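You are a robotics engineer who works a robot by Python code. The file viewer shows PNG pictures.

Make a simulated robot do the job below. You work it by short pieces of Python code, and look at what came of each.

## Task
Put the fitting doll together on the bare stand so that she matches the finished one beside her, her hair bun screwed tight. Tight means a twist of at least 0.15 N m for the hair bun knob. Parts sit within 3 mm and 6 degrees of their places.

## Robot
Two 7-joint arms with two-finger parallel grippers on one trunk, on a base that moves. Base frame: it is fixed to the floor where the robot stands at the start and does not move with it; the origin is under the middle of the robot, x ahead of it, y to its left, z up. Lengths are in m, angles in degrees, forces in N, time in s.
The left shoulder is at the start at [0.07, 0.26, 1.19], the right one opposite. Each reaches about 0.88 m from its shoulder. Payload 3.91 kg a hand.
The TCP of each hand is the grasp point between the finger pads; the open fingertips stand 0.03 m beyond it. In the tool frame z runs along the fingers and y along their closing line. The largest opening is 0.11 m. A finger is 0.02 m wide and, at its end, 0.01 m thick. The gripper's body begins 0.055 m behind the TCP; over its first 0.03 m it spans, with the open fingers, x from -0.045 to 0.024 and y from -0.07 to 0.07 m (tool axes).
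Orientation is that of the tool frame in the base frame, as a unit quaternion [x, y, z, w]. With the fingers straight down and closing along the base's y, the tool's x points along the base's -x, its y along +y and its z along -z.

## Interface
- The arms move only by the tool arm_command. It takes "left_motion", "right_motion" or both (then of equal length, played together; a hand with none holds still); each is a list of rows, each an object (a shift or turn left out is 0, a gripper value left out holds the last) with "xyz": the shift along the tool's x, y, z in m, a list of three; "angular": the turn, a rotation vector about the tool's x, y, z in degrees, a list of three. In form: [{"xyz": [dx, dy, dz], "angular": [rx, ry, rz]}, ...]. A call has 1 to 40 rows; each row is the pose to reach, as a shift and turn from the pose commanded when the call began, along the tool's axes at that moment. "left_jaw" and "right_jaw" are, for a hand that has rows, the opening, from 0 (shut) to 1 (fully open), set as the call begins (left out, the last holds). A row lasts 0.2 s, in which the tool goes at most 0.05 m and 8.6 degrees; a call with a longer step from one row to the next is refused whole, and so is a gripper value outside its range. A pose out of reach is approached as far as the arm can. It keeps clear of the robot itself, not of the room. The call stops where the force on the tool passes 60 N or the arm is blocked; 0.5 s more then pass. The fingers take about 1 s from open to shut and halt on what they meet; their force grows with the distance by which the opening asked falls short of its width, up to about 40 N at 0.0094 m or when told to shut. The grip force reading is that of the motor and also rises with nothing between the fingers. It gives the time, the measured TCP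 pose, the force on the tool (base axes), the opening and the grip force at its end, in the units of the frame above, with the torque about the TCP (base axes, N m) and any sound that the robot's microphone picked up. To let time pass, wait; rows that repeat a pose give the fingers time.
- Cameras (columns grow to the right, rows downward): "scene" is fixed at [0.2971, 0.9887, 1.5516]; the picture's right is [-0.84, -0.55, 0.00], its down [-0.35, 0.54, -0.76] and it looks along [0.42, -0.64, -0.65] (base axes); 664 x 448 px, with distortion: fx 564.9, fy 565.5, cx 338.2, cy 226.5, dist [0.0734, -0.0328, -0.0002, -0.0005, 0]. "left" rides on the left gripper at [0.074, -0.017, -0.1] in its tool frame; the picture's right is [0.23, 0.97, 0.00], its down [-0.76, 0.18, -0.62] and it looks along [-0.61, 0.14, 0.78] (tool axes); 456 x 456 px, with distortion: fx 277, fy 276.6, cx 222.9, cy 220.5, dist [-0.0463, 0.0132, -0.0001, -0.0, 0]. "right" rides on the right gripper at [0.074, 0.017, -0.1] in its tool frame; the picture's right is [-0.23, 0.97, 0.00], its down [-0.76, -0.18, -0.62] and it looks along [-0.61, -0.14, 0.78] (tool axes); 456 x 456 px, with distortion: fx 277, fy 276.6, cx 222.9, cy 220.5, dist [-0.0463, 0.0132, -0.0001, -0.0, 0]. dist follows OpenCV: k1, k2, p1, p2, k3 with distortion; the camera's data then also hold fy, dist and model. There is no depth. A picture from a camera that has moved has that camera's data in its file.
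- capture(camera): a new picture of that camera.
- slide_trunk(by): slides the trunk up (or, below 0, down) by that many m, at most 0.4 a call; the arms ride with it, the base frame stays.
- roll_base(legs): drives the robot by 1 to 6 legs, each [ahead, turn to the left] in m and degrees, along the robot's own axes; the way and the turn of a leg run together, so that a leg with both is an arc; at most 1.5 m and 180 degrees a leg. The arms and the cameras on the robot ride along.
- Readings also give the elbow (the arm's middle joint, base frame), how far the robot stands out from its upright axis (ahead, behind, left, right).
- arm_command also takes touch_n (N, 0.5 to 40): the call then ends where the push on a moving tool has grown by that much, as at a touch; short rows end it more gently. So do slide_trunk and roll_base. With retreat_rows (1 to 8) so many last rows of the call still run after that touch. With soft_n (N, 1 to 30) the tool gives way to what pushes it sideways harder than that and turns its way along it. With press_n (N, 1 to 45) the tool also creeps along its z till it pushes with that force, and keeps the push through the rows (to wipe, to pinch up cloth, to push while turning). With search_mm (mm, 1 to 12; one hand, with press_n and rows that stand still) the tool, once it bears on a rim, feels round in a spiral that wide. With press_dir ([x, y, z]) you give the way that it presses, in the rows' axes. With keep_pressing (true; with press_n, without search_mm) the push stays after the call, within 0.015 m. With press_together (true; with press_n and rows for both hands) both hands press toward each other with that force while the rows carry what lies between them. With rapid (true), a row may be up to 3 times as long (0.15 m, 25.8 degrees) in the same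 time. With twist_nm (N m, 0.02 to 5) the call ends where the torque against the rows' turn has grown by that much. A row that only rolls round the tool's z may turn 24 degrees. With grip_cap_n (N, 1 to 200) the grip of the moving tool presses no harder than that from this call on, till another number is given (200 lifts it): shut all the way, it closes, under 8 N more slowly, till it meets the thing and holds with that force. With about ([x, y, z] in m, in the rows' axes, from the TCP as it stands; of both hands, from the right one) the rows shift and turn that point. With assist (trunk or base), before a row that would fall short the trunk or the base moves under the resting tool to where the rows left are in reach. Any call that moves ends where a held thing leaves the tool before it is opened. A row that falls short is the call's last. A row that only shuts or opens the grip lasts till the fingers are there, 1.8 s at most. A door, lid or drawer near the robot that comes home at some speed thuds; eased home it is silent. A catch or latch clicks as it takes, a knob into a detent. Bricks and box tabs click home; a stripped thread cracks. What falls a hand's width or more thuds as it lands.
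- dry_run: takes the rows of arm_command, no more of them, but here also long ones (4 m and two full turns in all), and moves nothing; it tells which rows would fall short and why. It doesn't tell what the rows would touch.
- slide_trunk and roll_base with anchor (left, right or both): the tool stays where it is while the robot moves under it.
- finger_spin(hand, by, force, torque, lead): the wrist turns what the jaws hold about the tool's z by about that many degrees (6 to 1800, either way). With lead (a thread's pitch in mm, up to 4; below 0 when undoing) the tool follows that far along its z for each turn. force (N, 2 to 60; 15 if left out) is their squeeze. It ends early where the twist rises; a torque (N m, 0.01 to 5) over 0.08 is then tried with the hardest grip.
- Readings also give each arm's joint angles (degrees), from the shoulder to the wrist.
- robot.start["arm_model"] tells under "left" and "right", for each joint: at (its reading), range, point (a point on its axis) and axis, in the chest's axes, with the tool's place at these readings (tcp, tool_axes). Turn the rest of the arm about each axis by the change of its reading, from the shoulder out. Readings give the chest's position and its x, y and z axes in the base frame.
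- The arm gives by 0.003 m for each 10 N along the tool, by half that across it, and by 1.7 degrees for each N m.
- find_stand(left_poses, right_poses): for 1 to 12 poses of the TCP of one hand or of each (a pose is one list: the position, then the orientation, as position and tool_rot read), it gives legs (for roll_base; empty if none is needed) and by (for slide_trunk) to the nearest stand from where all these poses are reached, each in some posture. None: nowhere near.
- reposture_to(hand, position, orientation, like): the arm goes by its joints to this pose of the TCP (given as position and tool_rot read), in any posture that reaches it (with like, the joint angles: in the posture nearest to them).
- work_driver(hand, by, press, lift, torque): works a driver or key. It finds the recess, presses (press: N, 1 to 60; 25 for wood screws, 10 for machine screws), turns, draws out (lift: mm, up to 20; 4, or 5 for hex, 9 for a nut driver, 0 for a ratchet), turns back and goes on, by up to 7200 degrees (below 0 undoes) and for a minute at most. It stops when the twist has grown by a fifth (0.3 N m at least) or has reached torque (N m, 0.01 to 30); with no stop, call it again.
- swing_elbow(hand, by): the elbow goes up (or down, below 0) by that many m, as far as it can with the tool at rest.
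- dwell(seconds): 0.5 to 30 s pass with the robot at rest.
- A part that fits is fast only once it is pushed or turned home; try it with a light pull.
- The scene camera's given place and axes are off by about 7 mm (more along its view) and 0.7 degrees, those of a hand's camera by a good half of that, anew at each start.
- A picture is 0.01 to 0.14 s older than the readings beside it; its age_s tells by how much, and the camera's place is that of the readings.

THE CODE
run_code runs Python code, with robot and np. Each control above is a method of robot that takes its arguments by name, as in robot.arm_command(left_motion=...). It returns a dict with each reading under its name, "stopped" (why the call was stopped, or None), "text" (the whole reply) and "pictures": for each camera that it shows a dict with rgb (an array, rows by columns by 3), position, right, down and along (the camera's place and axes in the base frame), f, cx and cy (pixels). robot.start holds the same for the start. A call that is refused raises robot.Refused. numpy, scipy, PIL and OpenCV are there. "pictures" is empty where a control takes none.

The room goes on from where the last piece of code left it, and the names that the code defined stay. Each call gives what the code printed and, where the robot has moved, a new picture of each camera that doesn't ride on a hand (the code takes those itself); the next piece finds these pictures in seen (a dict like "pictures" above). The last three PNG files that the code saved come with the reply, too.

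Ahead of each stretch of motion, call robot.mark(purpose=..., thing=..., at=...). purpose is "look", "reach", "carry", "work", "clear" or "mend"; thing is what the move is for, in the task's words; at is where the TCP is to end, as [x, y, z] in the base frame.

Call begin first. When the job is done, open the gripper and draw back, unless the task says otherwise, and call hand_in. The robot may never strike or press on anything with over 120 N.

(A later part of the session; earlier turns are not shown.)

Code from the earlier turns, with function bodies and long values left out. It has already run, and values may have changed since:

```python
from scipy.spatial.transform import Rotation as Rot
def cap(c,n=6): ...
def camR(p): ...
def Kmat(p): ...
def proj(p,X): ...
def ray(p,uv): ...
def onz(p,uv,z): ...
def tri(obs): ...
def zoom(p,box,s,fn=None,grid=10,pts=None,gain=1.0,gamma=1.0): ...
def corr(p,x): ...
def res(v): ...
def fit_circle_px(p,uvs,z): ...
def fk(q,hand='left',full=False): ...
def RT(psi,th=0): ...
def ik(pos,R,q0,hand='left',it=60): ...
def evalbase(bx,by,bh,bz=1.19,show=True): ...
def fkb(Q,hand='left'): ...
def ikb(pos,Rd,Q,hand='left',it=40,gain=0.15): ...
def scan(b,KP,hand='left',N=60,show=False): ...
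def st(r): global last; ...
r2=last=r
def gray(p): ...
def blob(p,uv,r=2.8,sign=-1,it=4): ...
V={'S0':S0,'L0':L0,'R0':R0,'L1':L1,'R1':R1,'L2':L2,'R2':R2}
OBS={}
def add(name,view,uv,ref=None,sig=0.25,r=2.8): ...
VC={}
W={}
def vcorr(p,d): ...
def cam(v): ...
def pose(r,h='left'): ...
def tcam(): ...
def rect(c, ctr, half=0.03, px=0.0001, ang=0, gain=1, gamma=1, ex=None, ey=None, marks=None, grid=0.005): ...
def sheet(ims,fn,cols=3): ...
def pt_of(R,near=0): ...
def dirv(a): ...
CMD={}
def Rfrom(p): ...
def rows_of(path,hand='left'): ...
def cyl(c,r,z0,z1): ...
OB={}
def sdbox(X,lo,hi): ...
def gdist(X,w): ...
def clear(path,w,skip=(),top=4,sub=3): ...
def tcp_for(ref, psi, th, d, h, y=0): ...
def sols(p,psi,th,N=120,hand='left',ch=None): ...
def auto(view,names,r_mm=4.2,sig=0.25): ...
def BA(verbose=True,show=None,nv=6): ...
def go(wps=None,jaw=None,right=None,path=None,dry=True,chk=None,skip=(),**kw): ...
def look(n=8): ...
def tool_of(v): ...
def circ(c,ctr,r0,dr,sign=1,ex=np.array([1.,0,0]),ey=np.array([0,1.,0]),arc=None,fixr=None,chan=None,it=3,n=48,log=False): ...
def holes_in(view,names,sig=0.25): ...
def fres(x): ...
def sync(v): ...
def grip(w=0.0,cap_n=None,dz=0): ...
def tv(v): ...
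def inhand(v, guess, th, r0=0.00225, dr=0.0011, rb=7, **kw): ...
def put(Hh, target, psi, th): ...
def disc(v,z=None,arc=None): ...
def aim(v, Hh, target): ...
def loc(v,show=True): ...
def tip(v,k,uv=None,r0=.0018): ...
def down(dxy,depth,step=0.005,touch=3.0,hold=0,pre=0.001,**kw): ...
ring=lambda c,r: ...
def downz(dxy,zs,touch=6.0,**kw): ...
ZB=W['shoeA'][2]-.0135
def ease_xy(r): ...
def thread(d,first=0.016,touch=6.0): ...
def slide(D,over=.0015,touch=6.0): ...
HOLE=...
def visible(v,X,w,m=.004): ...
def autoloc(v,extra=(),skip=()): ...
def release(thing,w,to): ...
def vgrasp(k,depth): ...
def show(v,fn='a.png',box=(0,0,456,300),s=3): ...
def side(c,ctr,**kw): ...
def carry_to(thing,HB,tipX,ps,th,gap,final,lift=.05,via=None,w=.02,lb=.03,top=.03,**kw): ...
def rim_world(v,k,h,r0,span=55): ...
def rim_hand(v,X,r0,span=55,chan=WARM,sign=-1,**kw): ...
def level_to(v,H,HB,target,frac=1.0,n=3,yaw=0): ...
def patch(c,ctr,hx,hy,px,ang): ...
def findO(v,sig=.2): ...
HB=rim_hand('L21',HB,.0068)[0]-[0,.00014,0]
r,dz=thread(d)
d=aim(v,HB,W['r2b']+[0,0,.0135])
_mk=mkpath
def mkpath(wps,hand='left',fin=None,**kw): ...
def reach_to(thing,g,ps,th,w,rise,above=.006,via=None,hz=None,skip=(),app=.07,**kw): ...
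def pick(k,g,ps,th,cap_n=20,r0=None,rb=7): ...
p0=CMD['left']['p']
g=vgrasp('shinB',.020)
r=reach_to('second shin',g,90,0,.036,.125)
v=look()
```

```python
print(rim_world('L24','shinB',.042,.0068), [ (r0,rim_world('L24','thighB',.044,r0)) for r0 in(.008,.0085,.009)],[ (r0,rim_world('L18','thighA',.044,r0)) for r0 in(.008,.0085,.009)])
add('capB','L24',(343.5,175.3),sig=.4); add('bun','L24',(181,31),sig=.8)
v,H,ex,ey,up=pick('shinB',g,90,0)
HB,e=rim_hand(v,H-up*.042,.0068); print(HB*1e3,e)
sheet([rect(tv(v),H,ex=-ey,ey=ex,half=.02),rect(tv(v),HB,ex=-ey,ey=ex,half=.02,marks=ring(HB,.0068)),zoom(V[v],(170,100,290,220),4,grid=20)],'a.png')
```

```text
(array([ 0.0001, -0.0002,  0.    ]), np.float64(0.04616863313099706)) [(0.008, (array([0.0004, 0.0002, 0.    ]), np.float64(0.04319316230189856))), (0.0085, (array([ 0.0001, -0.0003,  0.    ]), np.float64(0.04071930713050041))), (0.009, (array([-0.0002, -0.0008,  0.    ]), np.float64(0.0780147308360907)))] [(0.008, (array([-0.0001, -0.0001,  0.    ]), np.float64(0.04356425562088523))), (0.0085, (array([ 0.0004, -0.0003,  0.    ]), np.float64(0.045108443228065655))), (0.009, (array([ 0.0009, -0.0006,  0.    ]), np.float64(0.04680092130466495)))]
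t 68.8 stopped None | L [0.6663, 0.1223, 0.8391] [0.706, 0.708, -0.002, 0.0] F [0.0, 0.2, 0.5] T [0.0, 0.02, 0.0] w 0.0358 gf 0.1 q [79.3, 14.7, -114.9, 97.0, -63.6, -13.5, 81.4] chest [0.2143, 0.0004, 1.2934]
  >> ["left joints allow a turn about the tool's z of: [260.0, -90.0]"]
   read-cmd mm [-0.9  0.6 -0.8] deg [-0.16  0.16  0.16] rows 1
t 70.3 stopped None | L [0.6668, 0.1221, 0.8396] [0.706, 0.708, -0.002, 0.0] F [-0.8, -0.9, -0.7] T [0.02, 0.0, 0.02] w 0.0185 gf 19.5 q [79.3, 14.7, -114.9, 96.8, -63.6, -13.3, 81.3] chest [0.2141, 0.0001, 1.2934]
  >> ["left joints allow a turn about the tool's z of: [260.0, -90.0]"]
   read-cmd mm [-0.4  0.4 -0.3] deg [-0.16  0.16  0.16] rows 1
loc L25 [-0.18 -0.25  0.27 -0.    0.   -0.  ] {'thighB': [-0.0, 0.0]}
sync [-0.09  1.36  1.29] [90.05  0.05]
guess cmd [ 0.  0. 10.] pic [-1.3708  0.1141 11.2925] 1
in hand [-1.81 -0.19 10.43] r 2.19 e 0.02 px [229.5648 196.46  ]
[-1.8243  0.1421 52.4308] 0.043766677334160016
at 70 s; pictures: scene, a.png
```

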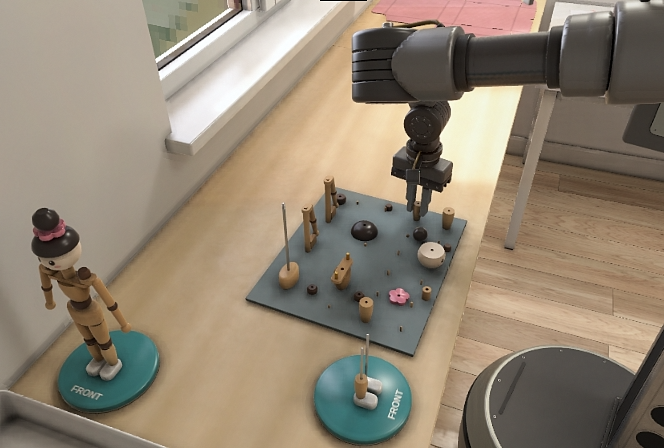

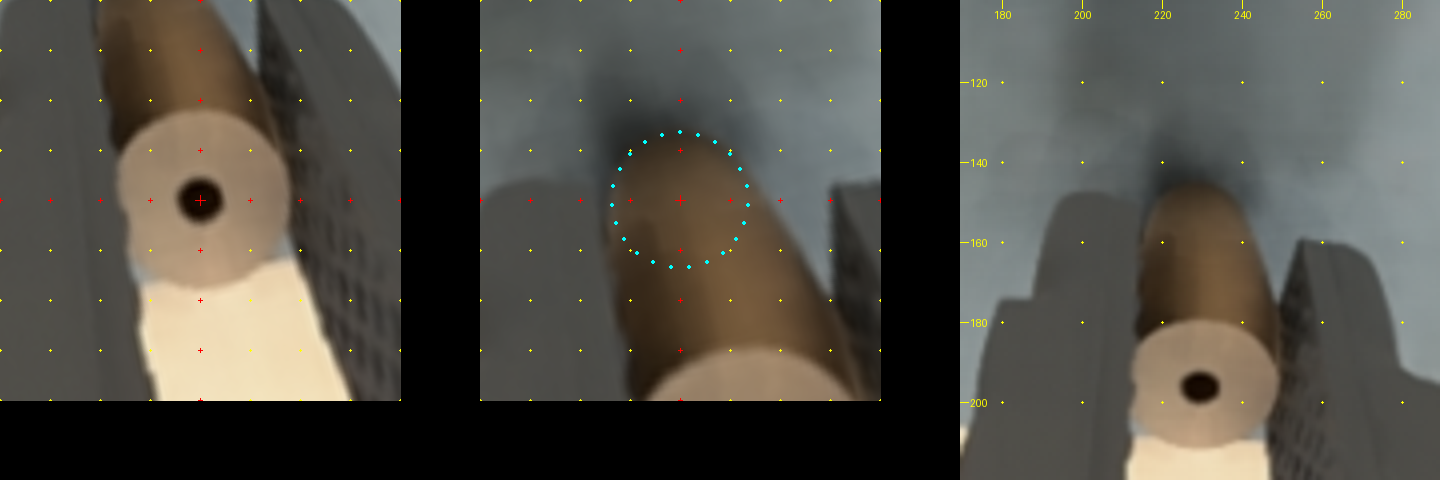

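```python
r=carry_to('second shin',HB,W['r1t'],103,0,.008,W['r1b']+[0,0,.014],lift=.06)
v=look(); print(v); H,_,_,_=inhand(v,H,0); HB=rim_hand(v,HB,.0068)[0]-[0,.00014,0]; print(HB)
findO(v); tip(v,'r2t'); loc(v); sync(v); d=aim(v,HB,W['r1t']); p,R=tool_of(v); print(d,R@(HB-H))
zoom(V[v],(150,40,310,220),6,'a.png',grid=20,pts=list(proj(cam(v),[W[k] for k in('r1t','r2t','O')]))+list(proj(tv(v),ring(HB,.0068))))
```

```text
clear: [('bun', np.float64(28.0), 'tip', 0), ('r1', np.float64(29.8), 'tip', 14), ('thighB', np.float64(30.5), 'tip', 0), ('r2', np.float64(32.1), 'tip', 14)]
t 73.8 stopped None | L [0.5421, 0.5441, 0.9819] [0.623, 0.782, -0.001, 0.0] F [0.3, 1.0, 0.0] T [-0.04, -0.03, -0.02] w 0.0185 gf 19.4 q [105.5, 86.9, -117.1, 116.9, -79.2, -4.3, 42.1] chest [0.2146, -0.0003, 1.2964]
  >> ["left joints allow a turn about the tool's z of: [210.0, -130.0]"]
   read-cmd mm [-0.7  2.5 -0.3] deg [-0.09  0.07 -0.09] rows 15
L26
in hand [-1.85 -0.19 10.43] r 2.23 e 0.00 px [229.5569 196.5182]
[-0.0017  0.      0.0524]
O match 0.94 r2t r 2.01 e 0.04 [236.8788 113.059 ]
loc L26 [ 0.96 -0.8   0.7   0.02 -0.   -0.01] {'r2t': [0.0, 0.3], 'O': [0.0, -0.2]}
sync [0.02 2.89 1.23] [102.84  -0.07]
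[ 0.0003 -0.0029 -0.0092] [ 0.      0.0001 -0.042 ]
at 74 s; pictures: scene, a.png
```

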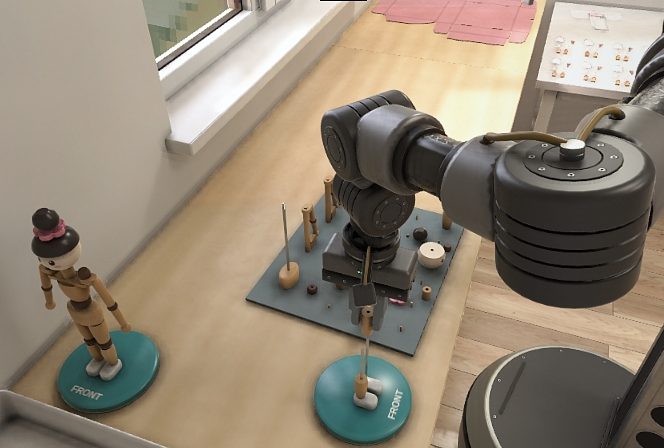

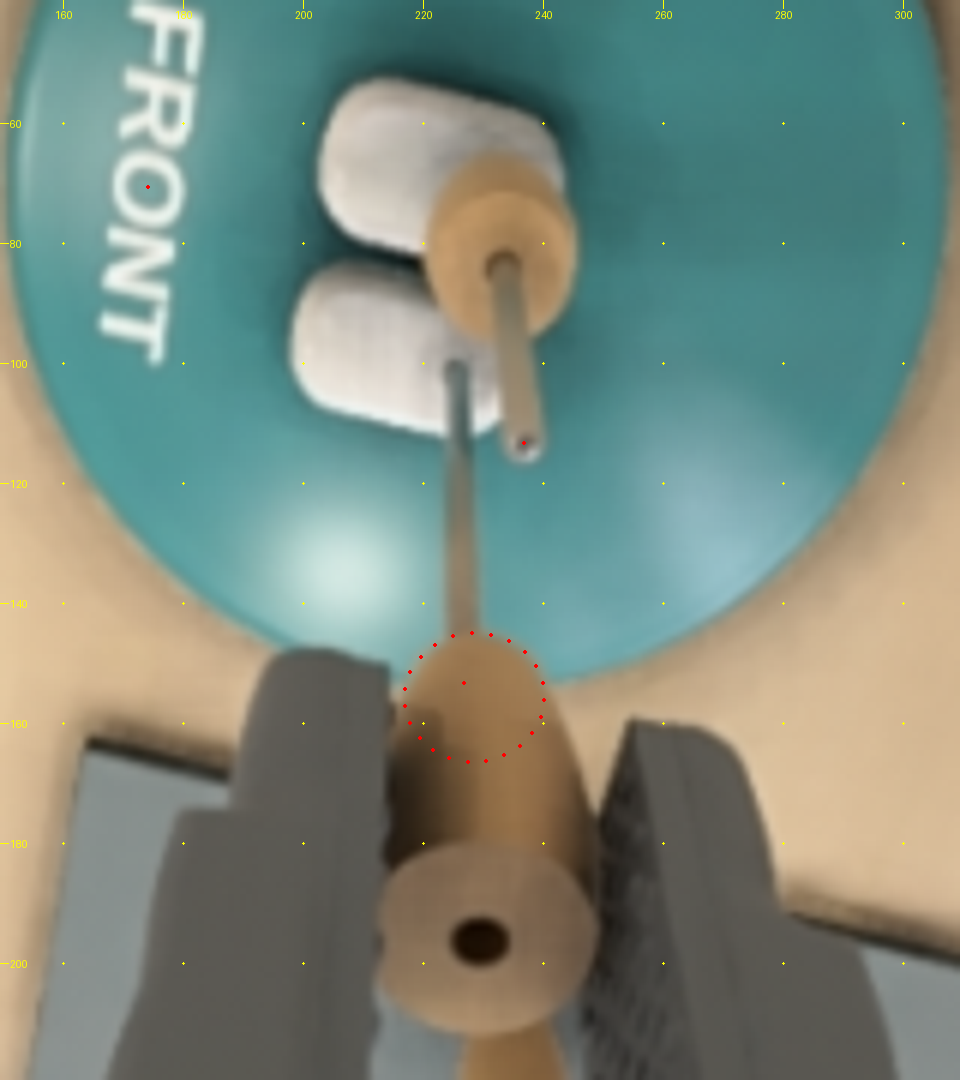

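```python
r,dz=thread(d,touch=7)
if r['stopped'] is None:
    D=CMD['left']['p'][2]-0.8692
    r=downz(ease_xy(last),list(np.linspace(0,D,int(np.ceil(D/.005))+1)[1:]),touch=9)
v=look(); print(v); findO(v); loc(v); sync(v); print(aim(v,HB,W['r1b']+[0,0,.0135]))
zoom(V[v],(100,20,360,260),4,'a.png',grid=20)
```

```text
t 75.8 stopped None | L [0.5431, 0.5397, 0.9561] [0.623, 0.782, -0.002, 0.001] F [-0.9, 0.0, 0.6] T [0.01, 0.06, -0.02] w 0.0185 gf 19.4 q [101.2, 85.3, -119.0, 115.6, -73.5, -6.6, 41.8] chest [0.2142, -0.0, 1.2964]
  >> ["left joints allow a turn about the tool's z of: [210.0, -130.0]"]
   read-cmd mm [ 0.  -1.9 -2.1] deg [-0.25  0.05 -0.09] rows 8
t 79.8 stopped None | L [0.5426, 0.5402, 0.8671] [0.623, 0.782, -0.001, 0.001] F [-1.4, 2.6, 1.6] T [0.04, 0.11, -0.04] w 0.0185 gf 19.4 q [86.4, 79.2, -123.9, 107.3, -53.9, -11.0, 37.4] chest [0.213, 0.0004, 1.2967]
  >> ["left joints allow a turn about the tool's z of: [210.0, -130.0]"]
   read-cmd mm [-0.5 -1.4 -2.1] deg [-0.16 -0.02 -0.09] rows 18
L27
O match 0.94 loc L27 [-0.67  0.67 -0.15  0.01  0.01 -0.  ] {'O': [-0.0, -0.0]}
sync [ 0.07 -1.06 -2.31] [102.82  -0.01]
[-0.0002  0.001  -0.0045]
at 80 s; pictures: scene, a.png
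```

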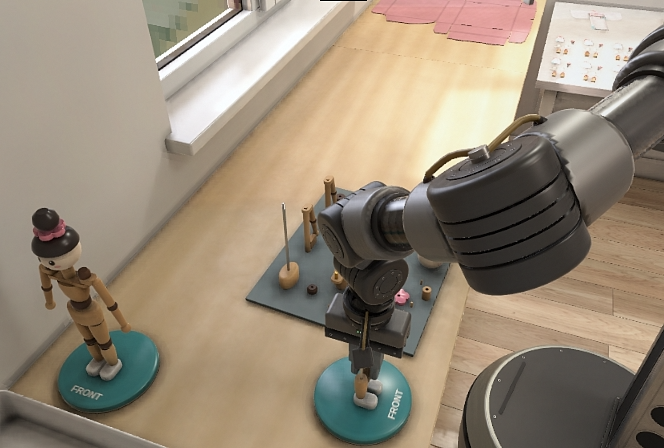

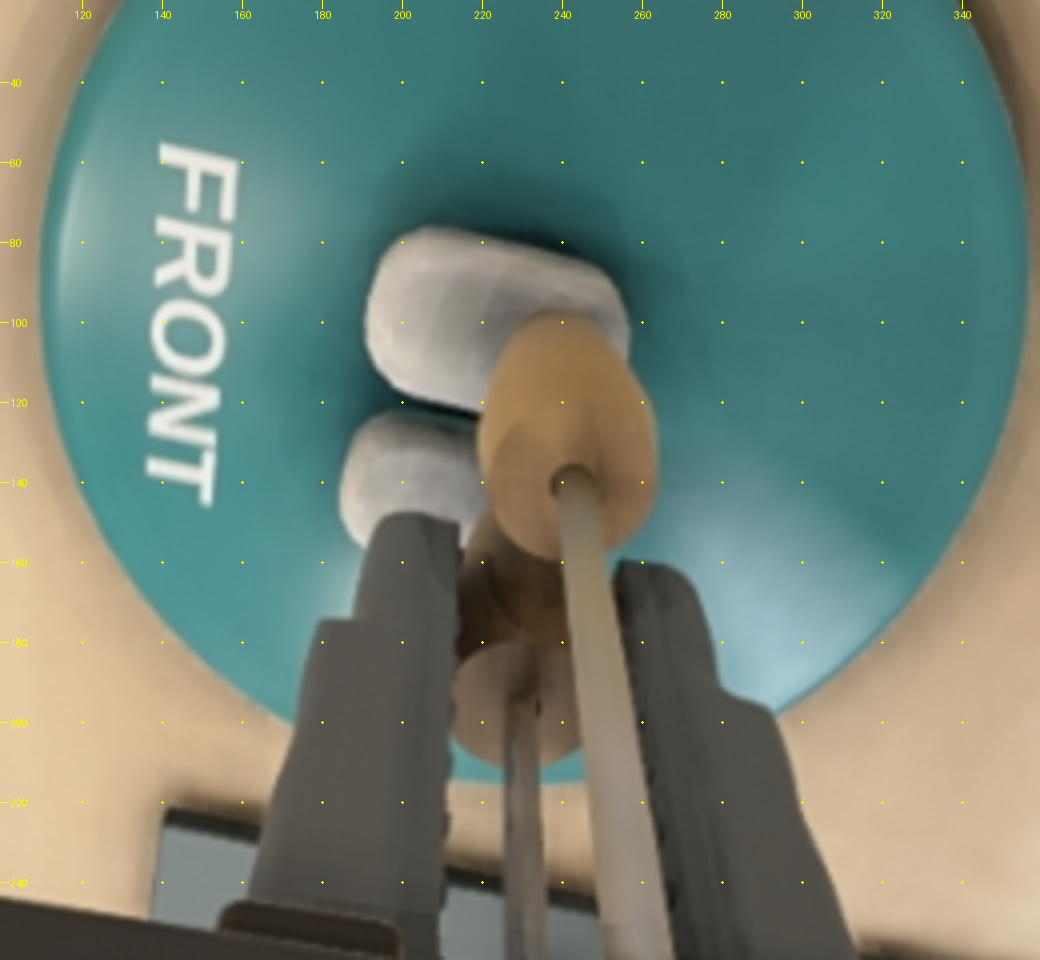

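```python
def mind(p,R,w,skip):
    return min((min(d.min() for d in gdist((X-p)@R,w).values()),k) for k,X in OB.items() if k not in skip)
def scanpsi(k,g,w,pss,th=0,gf=None):
    print(k,[(ps,)+(lambda m:(round(m[0]*1e3),m[1]))(min(mind((g if gf is None else gf(ps))+[0,0,z],RT(ps,th),w,[k]) for z in(0,.02,.05))) for ps in pss])
p0=CMD['left']['p']; release('second shin',.032,p0+[0,0,.1])
OB['shinB']=cyl(W['r1b'],.01,.81,.852)
for k in('kneeA','kneeB'): scanpsi(k,vgrasp(k,.0125),.032,range(0,181,15))
for k in('thighA','thighB'): scanpsi(k,vgrasp(k,.022),.038,range(60,151,15))
```

```text
t 80.3 stopped None | L [0.5444, 0.5396, 0.8663] [0.624, 0.782, 0.0, 0.002] F [-0.1, 0.2, -0.6] T [-0.01, -0.03, 0.02] w 0.0328 gf 0.1 q [86.4, 79.2, -123.9, 107.4, -53.9, -11.1, 37.5] chest [0.2129, 0.0003, 1.2969]
  >> ["left joints allow a turn about the tool's z of: [210.0, -130.0]"]
   read-cmd mm [ 1.2 -1.  -0.6] deg [-0.14 -0.18 -0.18] rows 1
kneeA [(0, 11, 'thighA'), (15, 4, 'thighA'), (30, 2, 'thighA'), (45, 3, 'chest'), (60, -1, 'chest'), (75, -2, 'chest'), (90, -2, 'chest'), (105, -2, 'chest'), (120, -2, 'chest'), (135, 1, 'chest'), (150, 4, 'pegs'), (165, 5, 'pegs'), (180, 11, 'thighA')]
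kneeB [(0, -11, 'pelvis'), (15, -11, 'pelvis'), (30, -11, 'pelvis'), (45, -11, 'pelvis'), (60, -11, 'pelvis'), (75, -13, 'pelvis'), (90, -21, 'pelvis'), (105, -22, 'pelvis'), (120, -22, 'pelvis'), (135, -11, 'pelvis'), (150, -11, 'pelvis'), (165, -11, 'pelvis'), (180, -11, 'pelvis')]
thighA [(60, 10, 'kneeA'), (75, 11, 'kneeA'), (90, 16, 'kneeA'), (105, 23, 'kneeA'), (120, 28, 'kneeA'), (135, 33, 'flower'), (150, 28, 'kneeA')]
thighB [(60, 33, 'capA'), (75, 38, 'capA'), (90, 37, 'bun'), (105, 29, 'bun'), (120, 24, 'bun'), (135, 23, 'bun'), (150, 24, 'bun')]
at 80 s; pictures: scene
```

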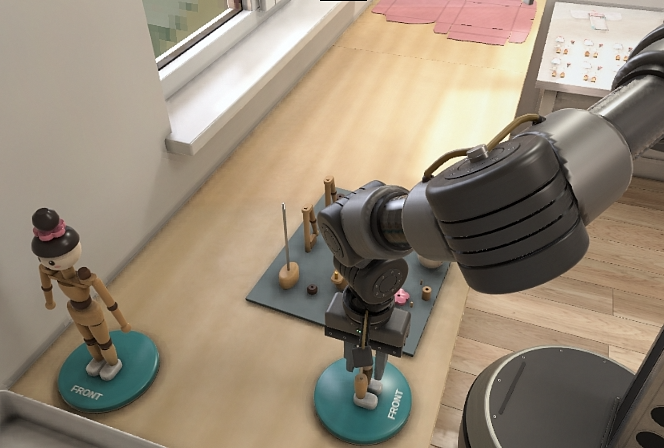

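```python
scanpsi('kneeA',vgrasp('kneeA',.0125),.032,range(-15,10,4))
for th in(20,25,30): scanpsi('kneeB',None,.032,range(-75,31,15),th,gf=lambda ps:tcp_for(W['kneeB'],ps,th,.006,ZB+.001))
g=vgrasp('kneeA',.0125)
r=reach_to('knee bead',g,-4,0,.032,.12,above=.016,app=.085)
v=look(); autoloc(v); show(v)
```

```text
kneeA [(-15, 5, 'pegs'), (-11, 7, 'pegs'), (-7, 8, 'pegs'), (-3, 10, 'pegs'), (1, 10, 'thighA'), (5, 8, 'thighA'), (9, 6, 'thighA')]
kneeB [(-75, 3, 'chest'), (-60, 3, 'chest'), (-45, -3, 'pelvis'), (-30, -5, 'pelvis'), (-15, -4, 'pelvis'), (0, 3, 'chest'), (15, 10, 'chest'), (30, 10, 'chest')]
kneeB [(-75, 5, 'chest'), (-60, 3, 'chest'), (-45, 1, 'chest'), (-30, -3, 'chest'), (-15, -5, 'chest'), (0, 0, 'chest'), (15, 5, 'chest'), (30, 6, 'chest')]
kneeB [(-75, 5, 'pelvis'), (-60, 3, 'chest'), (-45, 1, 'chest'), (-30, -3, 'chest'), (-15, -7, 'chest'), (0, -3, 'chest'), (15, 1, 'chest'), (30, 4, 'chest')]
clear: [('shinB', np.float64(6.6), 'tip', 0), ('kneeA', np.float64(7.2), 'tip', 18), ('pegs', np.float64(11.0), 'tip', 18), ('shinA', np.float64(11.8), 'tip', 0)]
t 84.5 stopped None | L [0.647, 0.3819, 0.8345] [0.999, -0.035, -0.001, 0.0] F [0.0, -0.8, -0.3] T [0.03, -0.02, -0.02] w 0.0328 gf 0.0 q [80.1, 50.9, -118.4, 102.3, -55.5, -13.3, -45.4] chest [0.213, 0.0, 1.2939]
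  >> ["left joints allow a turn about the tool's z of: [130.0, -220.0]"]
   read-cmd mm [-3.2 -1.9 -1.1] deg [ 0.    0.11 -0.01] rows 19
loc L28 [ 0.24  0.21  0.68  0.01 -0.   -0.01] {'kneeA': [-0.2, -0.0], 'chest': [0.2, 0.0]}
sync [-1.86 -0.93 -1.15] [-4.25  0.05]
at 85 s; pictures: scene, a.png
```

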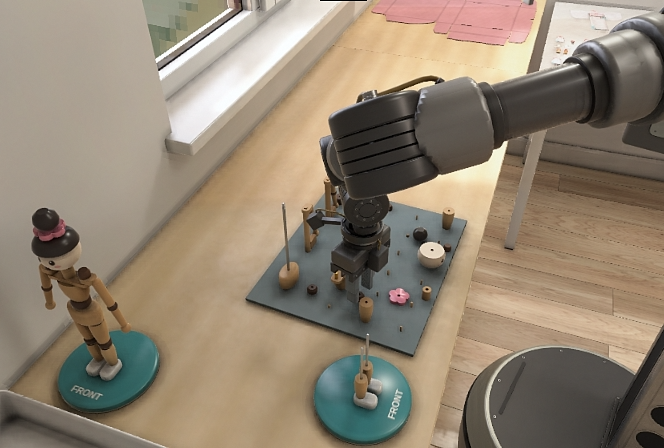

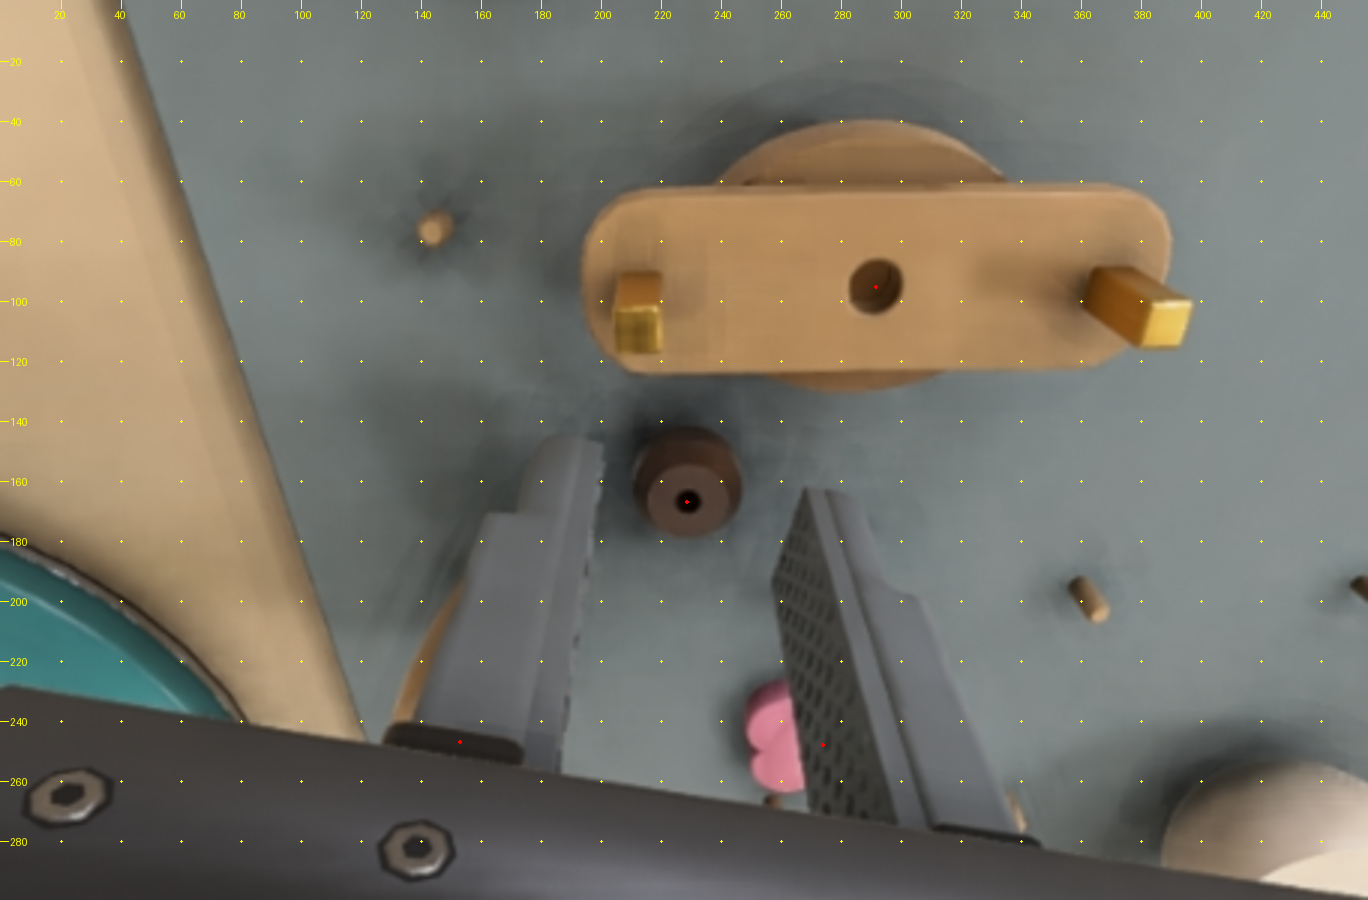

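```python
add('peg1','L28',(212,109.4),sig=.5); add('peg2','L28',(388,107.5),sig=.5); add('p1','L28',(365.6,204),sig=.5); loc('L28'); sync('L28')
g=vgrasp('kneeA',.012)
v,H,ex,ey,up=pick('kneeA',g,-4,0); vk=v
HB=H-up*.0138
r=carry_to('knee bead',HB,W['r1t'],103,0,.009,W['r1b']+[0,0,.056],lift=.075)
v=look(); print(v); H,_,_,_=inhand(v,H,0); HB=H-up*.0138
findO(v); tip(v,'r2t'); loc(v); sync(v); d=aim(v,HB,W['r1t']); print(d)
sheet([rect(tv(vk),H-up*.007,ex=-ey,ey=ex,half=.015,px=.00005,gamma=.6,marks=ring(H-up*.007,.0095)),rect(tv(v),H-up*.007,ex=-ey,ey=ex,half=.015,px=.00005,gamma=.6,marks=ring(H-up*.007,.0095)),zoom(V[v],(160,40,310,220),4,grid=20,pts=list(proj(cam(v),[W[k] for k in('r1t','r2t','O')])))],'a.png')
```

```text
loc L28 [ 0.09  0.17  0.71  0.01 -0.03 -0.01] {'kneeA': [-0.3, -0.2], 'chest': [0.2, -0.3], 'peg1': [-0.1, 1.0], 'peg2': [0.1, 1.3], 'p1': [0.2, -0.7]}
sync [-0.11 -0.04 -0.  ] [-4.24  0.08]
t 85.6 stopped None | L [0.6501, 0.3833, 0.8203] [0.999, -0.034, 0.0, 0.0] F [-0.6, 0.4, 0.3] T [0.0, -0.01, -0.03] w 0.0328 gf 0.0 q [78.4, 50.1, -118.5, 99.8, -53.9, -13.3, -46.9] chest [0.213, -0.0001, 1.2938]
  >> ["left joints allow a turn about the tool's z of: [130.0, -220.0]"]
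   read-cmd mm [-0.1 -0.5  0.2] deg [0.  0.  0.1] rows 3
t 86.7 stopped None | L [0.6523, 0.384, 0.8206] [0.999, -0.034, 0.0, 0.0] F [0.2, -0.6, -0.5] T [-0.02, -0.04, 0.02] w 0.0182 gf 18.4 q [78.3, 50.1, -118.5, 99.6, -53.8, -13.3, -47.0] chest [0.213, -0.0002, 1.2938]
  >> ["left joints allow a turn about the tool's z of: [130.0, -220.0]"]
   read-cmd mm [2.1 0.2 0.5] deg [0.  0.  0.1] rows 1
loc L29 [-1.09 -0.62  0.43 -0.    0.01 -0.  ] {'chest': [0.0, 0.1]}
sync [ 1.18  0.54 -0.09] [-4.03  0.11]
guess cmd [ 0.  0. 18.] pic [-1.1715  0.6028 17.9047] 1
in hand [-1.55 -0.26 17.97] r 2.19 e 0.04 px [229.259  187.2792]
clear: [('r1', np.float64(11.6), 'tip', 17), ('pegs', np.float64(14.4), 'tip', 0), ('thighA', np.float64(14.5), 'finger', 0), ('chest', np.float64(16.5), 'finger', 0)]
t 90.7 stopped None | L [0.5428, 0.5413, 0.9646] [0.622, 0.783, 0.0, 0.001] F [0.3, -0.3, -0.1] T [-0.04, 0.02, -0.01] w 0.018 gf 18.3 q [99.4, 85.8, -115.2, 115.8, -75.4, -6.1, 41.9] chest [0.2139, 0.0008, 1.2993]
  >> ["left joints allow a turn about the tool's z of: [210.0, -130.0]"]
   read-cmd mm [-0.4 -0.2  2.1] deg [-0.07 -0.09  0.07] rows 18
L30
in hand [-1.58 -0.24 17.97] r 2.17 e 0.04 px [229.2921 187.343 ]
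O match 0.94 r2t r 0.55 e 0.04 [239.7857 121.8297]
loc L30 [ 0.46  0.11 -2.98  0.   -0.05  0.01] {'r2t': [-0.2, -0.1], 'O': [0.3, 0.1]}
sync [0.09 0.72 0.55] [102.94  -0.09]
[-0.0001 -0.0006 -0.0096]
at 91 s; pictures: scene, a.png
```

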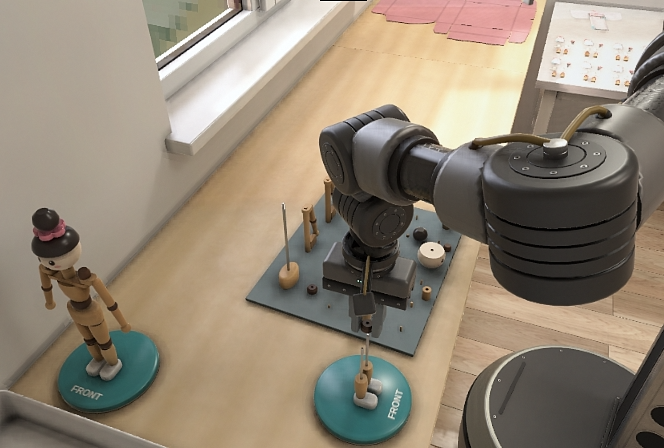

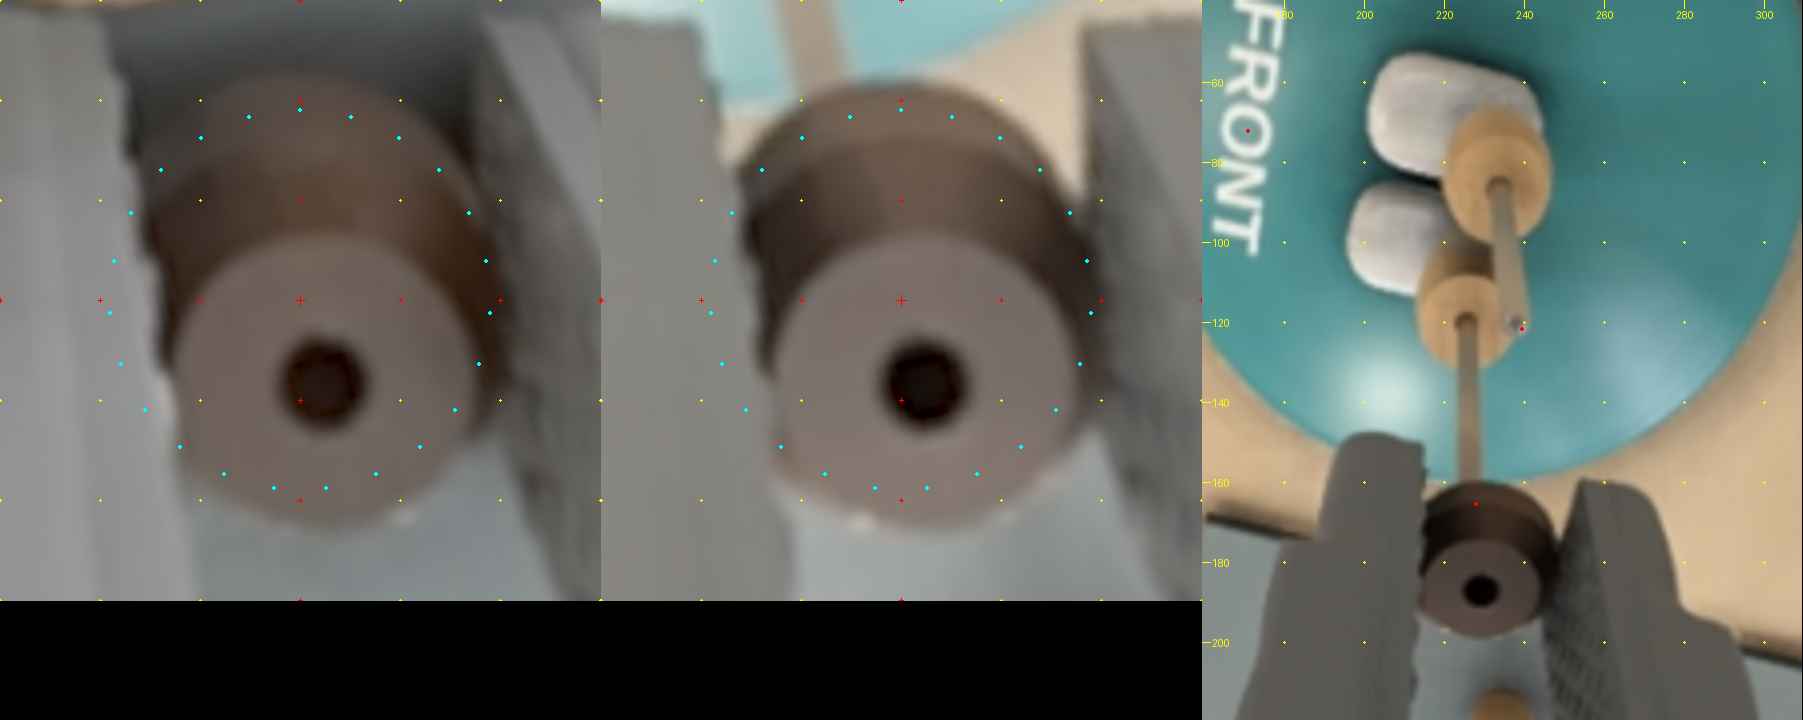

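```python
def tip(v,k,uv=None,r0=.0019,dz=.001):
    c=cam(v); X=W[k]-[0,0,dz] if uv is None else onz(c,uv,W[k][2]-dz); a0=np.degrees(np.arctan2(*(X-c['position'])[1::-1])); best=None
    for ch,sg in(([1,0,0],-1),([1,-1,0],-1),([1,0,-1],0)):
        X2,r_,e=circ(c,X,r0,.0012,sign=sg,chan=ch,arc=[(a0-100,a0+100)],it=4,fixr=r0); print(k,ch,'e %.2f'%e,np.round(proj(c,X2),2),end=' | ')
        if best is None: best=(e,X2)
    print(); OBS.setdefault(k,{})[v]=(proj(c,best[1]),0.3)
del OBS['r2t']['L30']; VC.pop('L30'); CMD['left']['p']=V['L30']['cmd']['p']
tip('L30','r2t',(237.8,120.4))
add('r2t','L30',(237.7,120.2),sig=.4)
loc('L30'); sync('L30'); d=aim('L30',HB,W['r1t']); print(d, disc('L30',arc=[(-20,190)]))
zoom(V['L30'],(215,105,255,135),25,'a.png',grid=5,pts=[proj(cam('L30'),W['r2t'])])
```

```text
r2t [1, 0, 0] e 0.11 [237.54 120.47] | r2t [1, -1, 0] e 0.01 [237.86 120.28] | r2t [1, 0, -1] e 0.08 [238.09 120.03] | 
loc L30 [ 1.14  0.71 -0.02  0.02 -0.01 -0.  ] {'r2t': [0.0, 0.1], 'O': [0.1, -0.1]}
sync [0.69 1.35 3.47] [102.92  -0.07]
[-0.0006 -0.0013 -0.0125] (array([0.5405, 0.5523, 0.7944]), np.float64(0.07428028187385202), np.float64(0.048836527527706855))
at 91 s; pictures: a.png
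```

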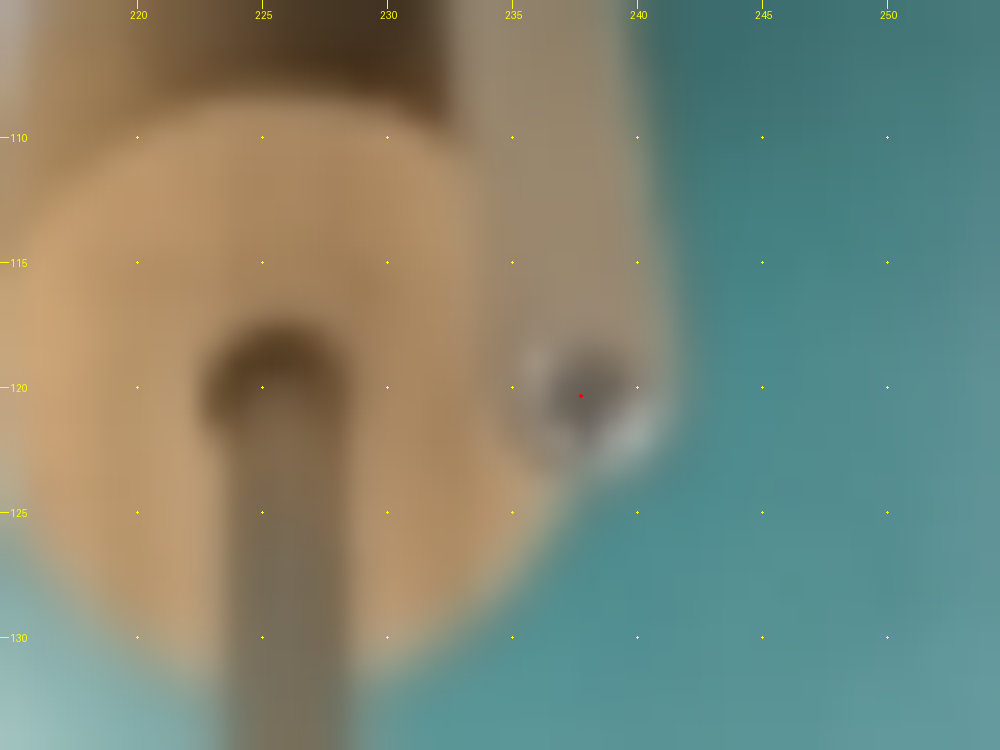

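```python
CUM=np.array([0.1,1.35,0.0])*1e-3; CUMLOG=[]; MEAN=np.array([0.5,0.4,0])*1e-3
def sync(v):
    global CUM
    p,R=tool_of(v); dl=p-CMD['left']['p']; CUM=CUM+dl; CUMLOG.append((v,np.round(CUM*1e3,1),np.round(p,3)))
    print('sync',v,np.round(dl*1e3,2),'cum',np.round(CUM*1e3,1),np.round(pt_of(R,CMD['left']['psi']),2)); CMD['left']['p']=p
def damp(k=.55,mean=None):
    b=k*(CUM-(MEAN if mean is None else mean)); b[2]=0; return b
def downz(dxy,zs,touch=6.0,**kw):
    c=CMD['left']; p=c['p']+[dxy[0],dxy[1],0]
    if touch: kw['touch_n']=touch
    r=go(path=[(p-[0,0,z],c['R'],c['psi']) for z in zs],dry=False,**kw)
    CMD['left']['p']=np.r_[p[:2],CMD['left']['p'][2]]; return r
def insert(d,depth,over=.0015,first=.014,touch=7):
    r,dz=thread(d+damp(),first=min(first,depth),touch=touch)
    if r['stopped'] is None: r=slide(depth-d[2]-dz,over=over,touch=touch+1)
    return r
r=insert(d,.1254-.0135-.042,over=.001)
v=look(); print(v); findO(v); loc(v); sync(v); print(aim(v,HB,W['r1b']+[0,0,.0555]))
zoom(V[v],(100,20,360,260),4,'a.png',grid=20)
```

```text
t 92.7 stopped None | L [0.5444, 0.5407, 0.9385] [0.623, 0.782, -0.002, -0.002] F [-4.2, 0.9, 2.2] T [0.0, 0.04, 0.01] w 0.018 gf 18.4 q [95.2, 84.2, -117.0, 113.8, -69.9, -8.0, 40.8] chest [0.2137, 0.0008, 1.297]
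  >> ["left joints allow a turn about the tool's z of: [210.0, -130.0]"]
   read-cmd mm [ 1.4 -1.4 -3. ] deg [-0.04  0.32 -0.09] rows 7
t 96.2 stopped stopped in row 14 (left hand): the force on the tool changed by as much as was asked; the commanded pose now lies on the row's line, as far along as the tool got | L [0.5428, 0.5402, 0.8829] [0.623, 0.782, -0.002, -0.001] F [-0.5, -0.7, 1.1] T [-0.01, -0.01, -0.02] w 0.018 gf 17.7 q [86.2, 80.9, -120.0, 108.7, -57.8, -10.8, 37.6] chest [0.2139, 0.0005, 1.2969]
  >> ["left joints allow a turn about the tool's z of: [210.0, -130.0]", "stopped in row 14 (left hand): the force on the tool changed by as much as was asked; the commanded pose now lies on the row's line, as far along as the tool got"]
   read-cmd mm [0. 0. 0.] deg [-0.11  0.23 -0.09] rows 14
L31
O match 0.93 loc L31 [ 0.07 -0.24  0.07 -0.   -0.    0.  ] {'O': [-0.0, 0.0]}
sync L31 [ 0.63 -0.69 -0.08] cum [ 0.7  0.7 -0.1] [102.78   0.01]
[ 0.0004 -0.      0.0009]
at 96 s; pictures: scene, a.png
```

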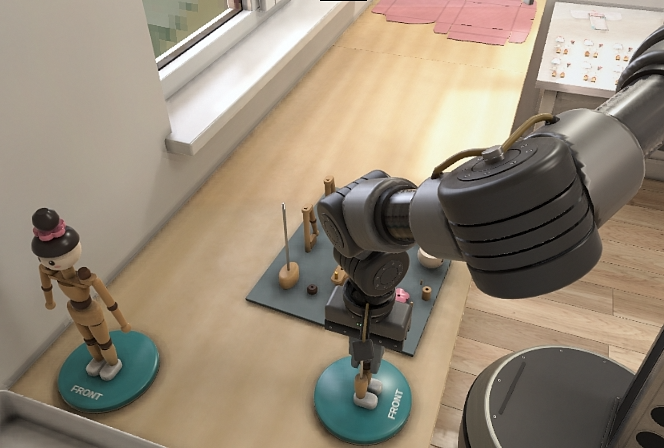

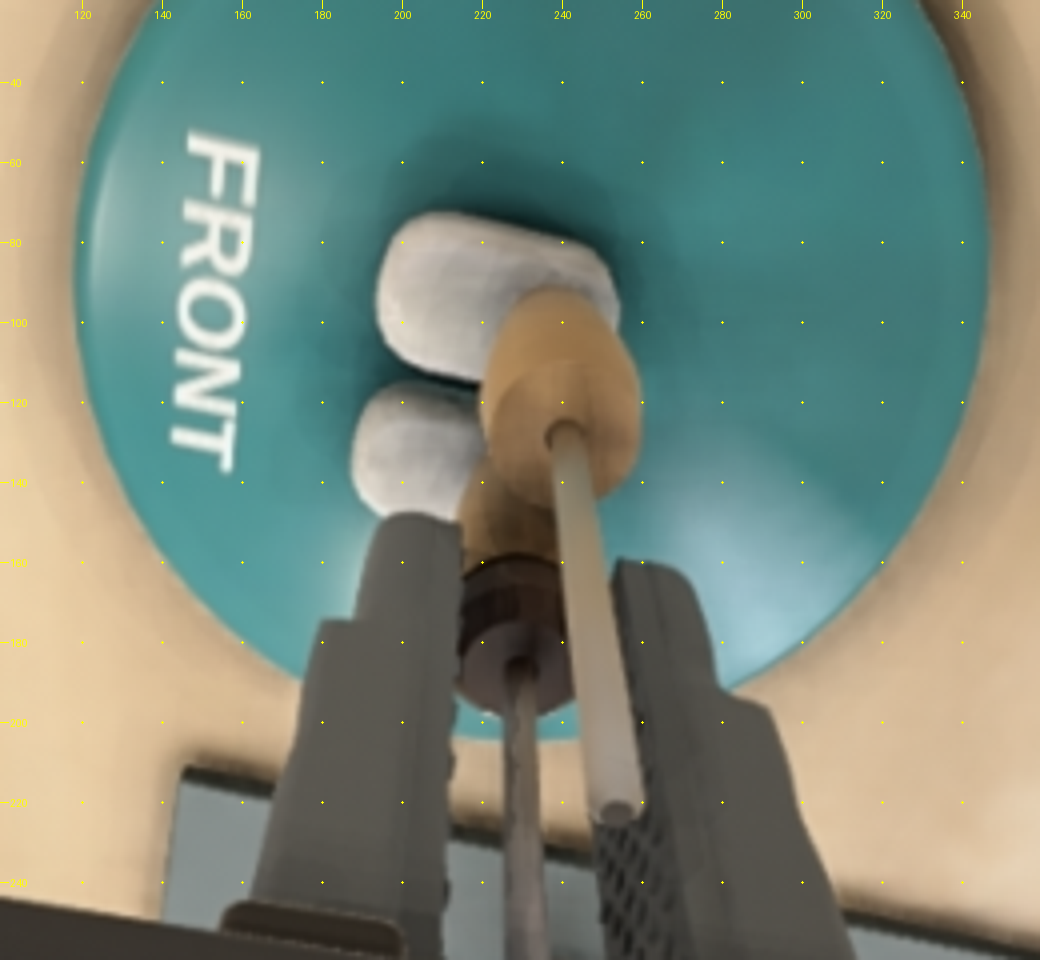

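```python
def _mk(wps,hand='left',vmax=0.046,wmax=8.0,blend=0.04,n=None,ease=True):
    c=CMD[hand]; psi,th=pt_of(c['R'],c['psi']); P=[np.r_[c['p'],psi,th]]
    for w in wps: P.append(np.r_[w[0],w[1] if w[1] is not None else P[-1][3],w[2] if w[2] is not None else P[-1][4]])
    P=np.array(P); pts=[P[0]]
    for i in range(1,len(P)):
        if i<len(P)-1:
            l0=np.linalg.norm((P[i]-P[i-1])[:3]);l1=np.linalg.norm((P[i+1]-P[i])[:3]); b=wps[i-1][3] if len(wps[i-1])>3 else blend
            a=P[i]+(P[i-1]-P[i])*min(b/max(l0,1e-9),1 if i==1 else .5); e=P[i]+(P[i+1]-P[i])*min(b/max(l1,1e-9),1 if i==len(P)-2 else .5)
            pts+=list(np.linspace(pts[-1],a,40)[1:]); pts+=[(1-t)**2*a+2*t*(1-t)*P[i]+t*t*e for t in np.linspace(0,1,30)[1:]]
        else: pts+=list(np.linspace(pts[-1],P[i],40)[1:])
    pts=np.array(pts); d=np.diff(pts,axis=0)
    s=np.r_[0,np.cumsum(np.maximum(np.linalg.norm(d[:,:3],axis=1)/vmax,np.hypot(d[:,3],d[:,4])/wmax)+1e-9)]
    def prof(N):
        k=np.arange(N); return np.minimum(np.interp(k,[0,1,2],[.3,.7,1]),np.interp(N-1-k,[0,1,2,3,4],[.05,.2,.45,.75,1] if s[-1]>2.5 else [.3,.6,.9,1,1])) if ease else np.ones(N)
    N=1
    while prof(N).sum()<s[-1]: N+=1
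    if n: N=max(N,n)
    ss=np.cumsum(prof(N)); ss*=s[-1]/ss[-1]
    Q=np.stack([np.interp(ss,s,pts[:,j]) for j in range(5)],1)
    e0=Rot.from_matrix(c['R']@RT(psi,th).T).as_rotvec()
    return [(q[:3],Rot.from_rotvec(e0*(1-f)).as_matrix()@RT(q[3],q[4]),q[3]) for q,f in zip(Q,ss/ss[-1])]
def pick(k,g,ps,th,cap_n=20,r0=None,rb=7,meas=True):
    b=.5*(CUM-MEAN); r=go([(g+b,ps,th)],vmax=.012,dry=False)
    Gc=CMD['left']['R'].T@(W[k]-g)
    r=grip(0,cap_n); v=look()
    autoloc(v,skip=[k]); p,R=tool_of(v); G=R.T@(W[k]-p); n=sum(v in OBS[q] for q in OBS)
    print('guess cmd',Gc*1e3,'pic',G*1e3,n)
    G=(G+Gc)/2
    out=inhand(v,G,th,r0=r0 or HOLE[k],rb=rb) if meas else (G,None,None,None)
    HOLE.pop(k,None); OB.pop(k,None)
    return (v,)+out
p0=CMD['left']['p']; release('knee bead',.03,p0+[0,0,.09])
OB['kneeA']=cyl(W['r1b'],.0095,.852,.866)
PK,TK=20,20
g=tcp_for(W['kneeB'],PK,TK,.006,ZB+.0013)
r=reach_to('second knee bead',g,PK,TK,.03,.115,above=.022,via=[(g+[-.05,.02,.16],25,TK,.08)],app=.09)
v=look(); autoloc(v); show(v)
```

```text
t 96.8 stopped None | L [0.5431, 0.5422, 0.8821] [0.623, 0.782, -0.002, -0.001] F [-0.8, -0.1, -0.6] T [0.01, 0.0, 0.0] w 0.0302 gf 0.1 q [86.2, 80.9, -120.0, 108.4, -57.8, -10.6, 37.3] chest [0.2142, 0.0011, 1.2969]
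  >> ["left joints allow a turn about the tool's z of: [210.0, -130.0]"]
   read-cmd mm [ 0.2  0.7 -0.7] deg [-0.11  0.23 -0.09] rows 1
clear: [('kneeA', np.float64(5.5), 'tip', 0), ('kneeB', np.float64(11.2), 'tip', 18), ('r1', np.float64(12.3), 'tip', 2), ('shinB', np.float64(14.9), 'tip', 0)]
t 100.8 stopped None | L [0.7255, 0.4112, 0.8428] [0.97, 0.172, 0.169, -0.03] F [0.5, 0.3, 0.1] T [0.0, 0.0, -0.01] w 0.0302 gf 0.1 q [79.1, 51.3, -118.8, 98.3, -44.3, -29.6, -28.6] chest [0.2135, 0.0002, 1.2997]
  >> ["left joints allow a turn about the tool's z of: [150.0, -210.0]"]
   read-cmd mm [ 0.2 -1.9 -0.6] deg [-0.08  0.22  0.11] rows 19
loc L32 [ 0.08 -0.21  0.03 -0.   -0.    0.  ] {'kneeB': [0.0, 0.0]}
sync L32 [ 0.16 -0.32  0.25] cum [0.9 0.3 0.2] [20.02 19.96]
at 101 s; pictures: scene, a.png
```

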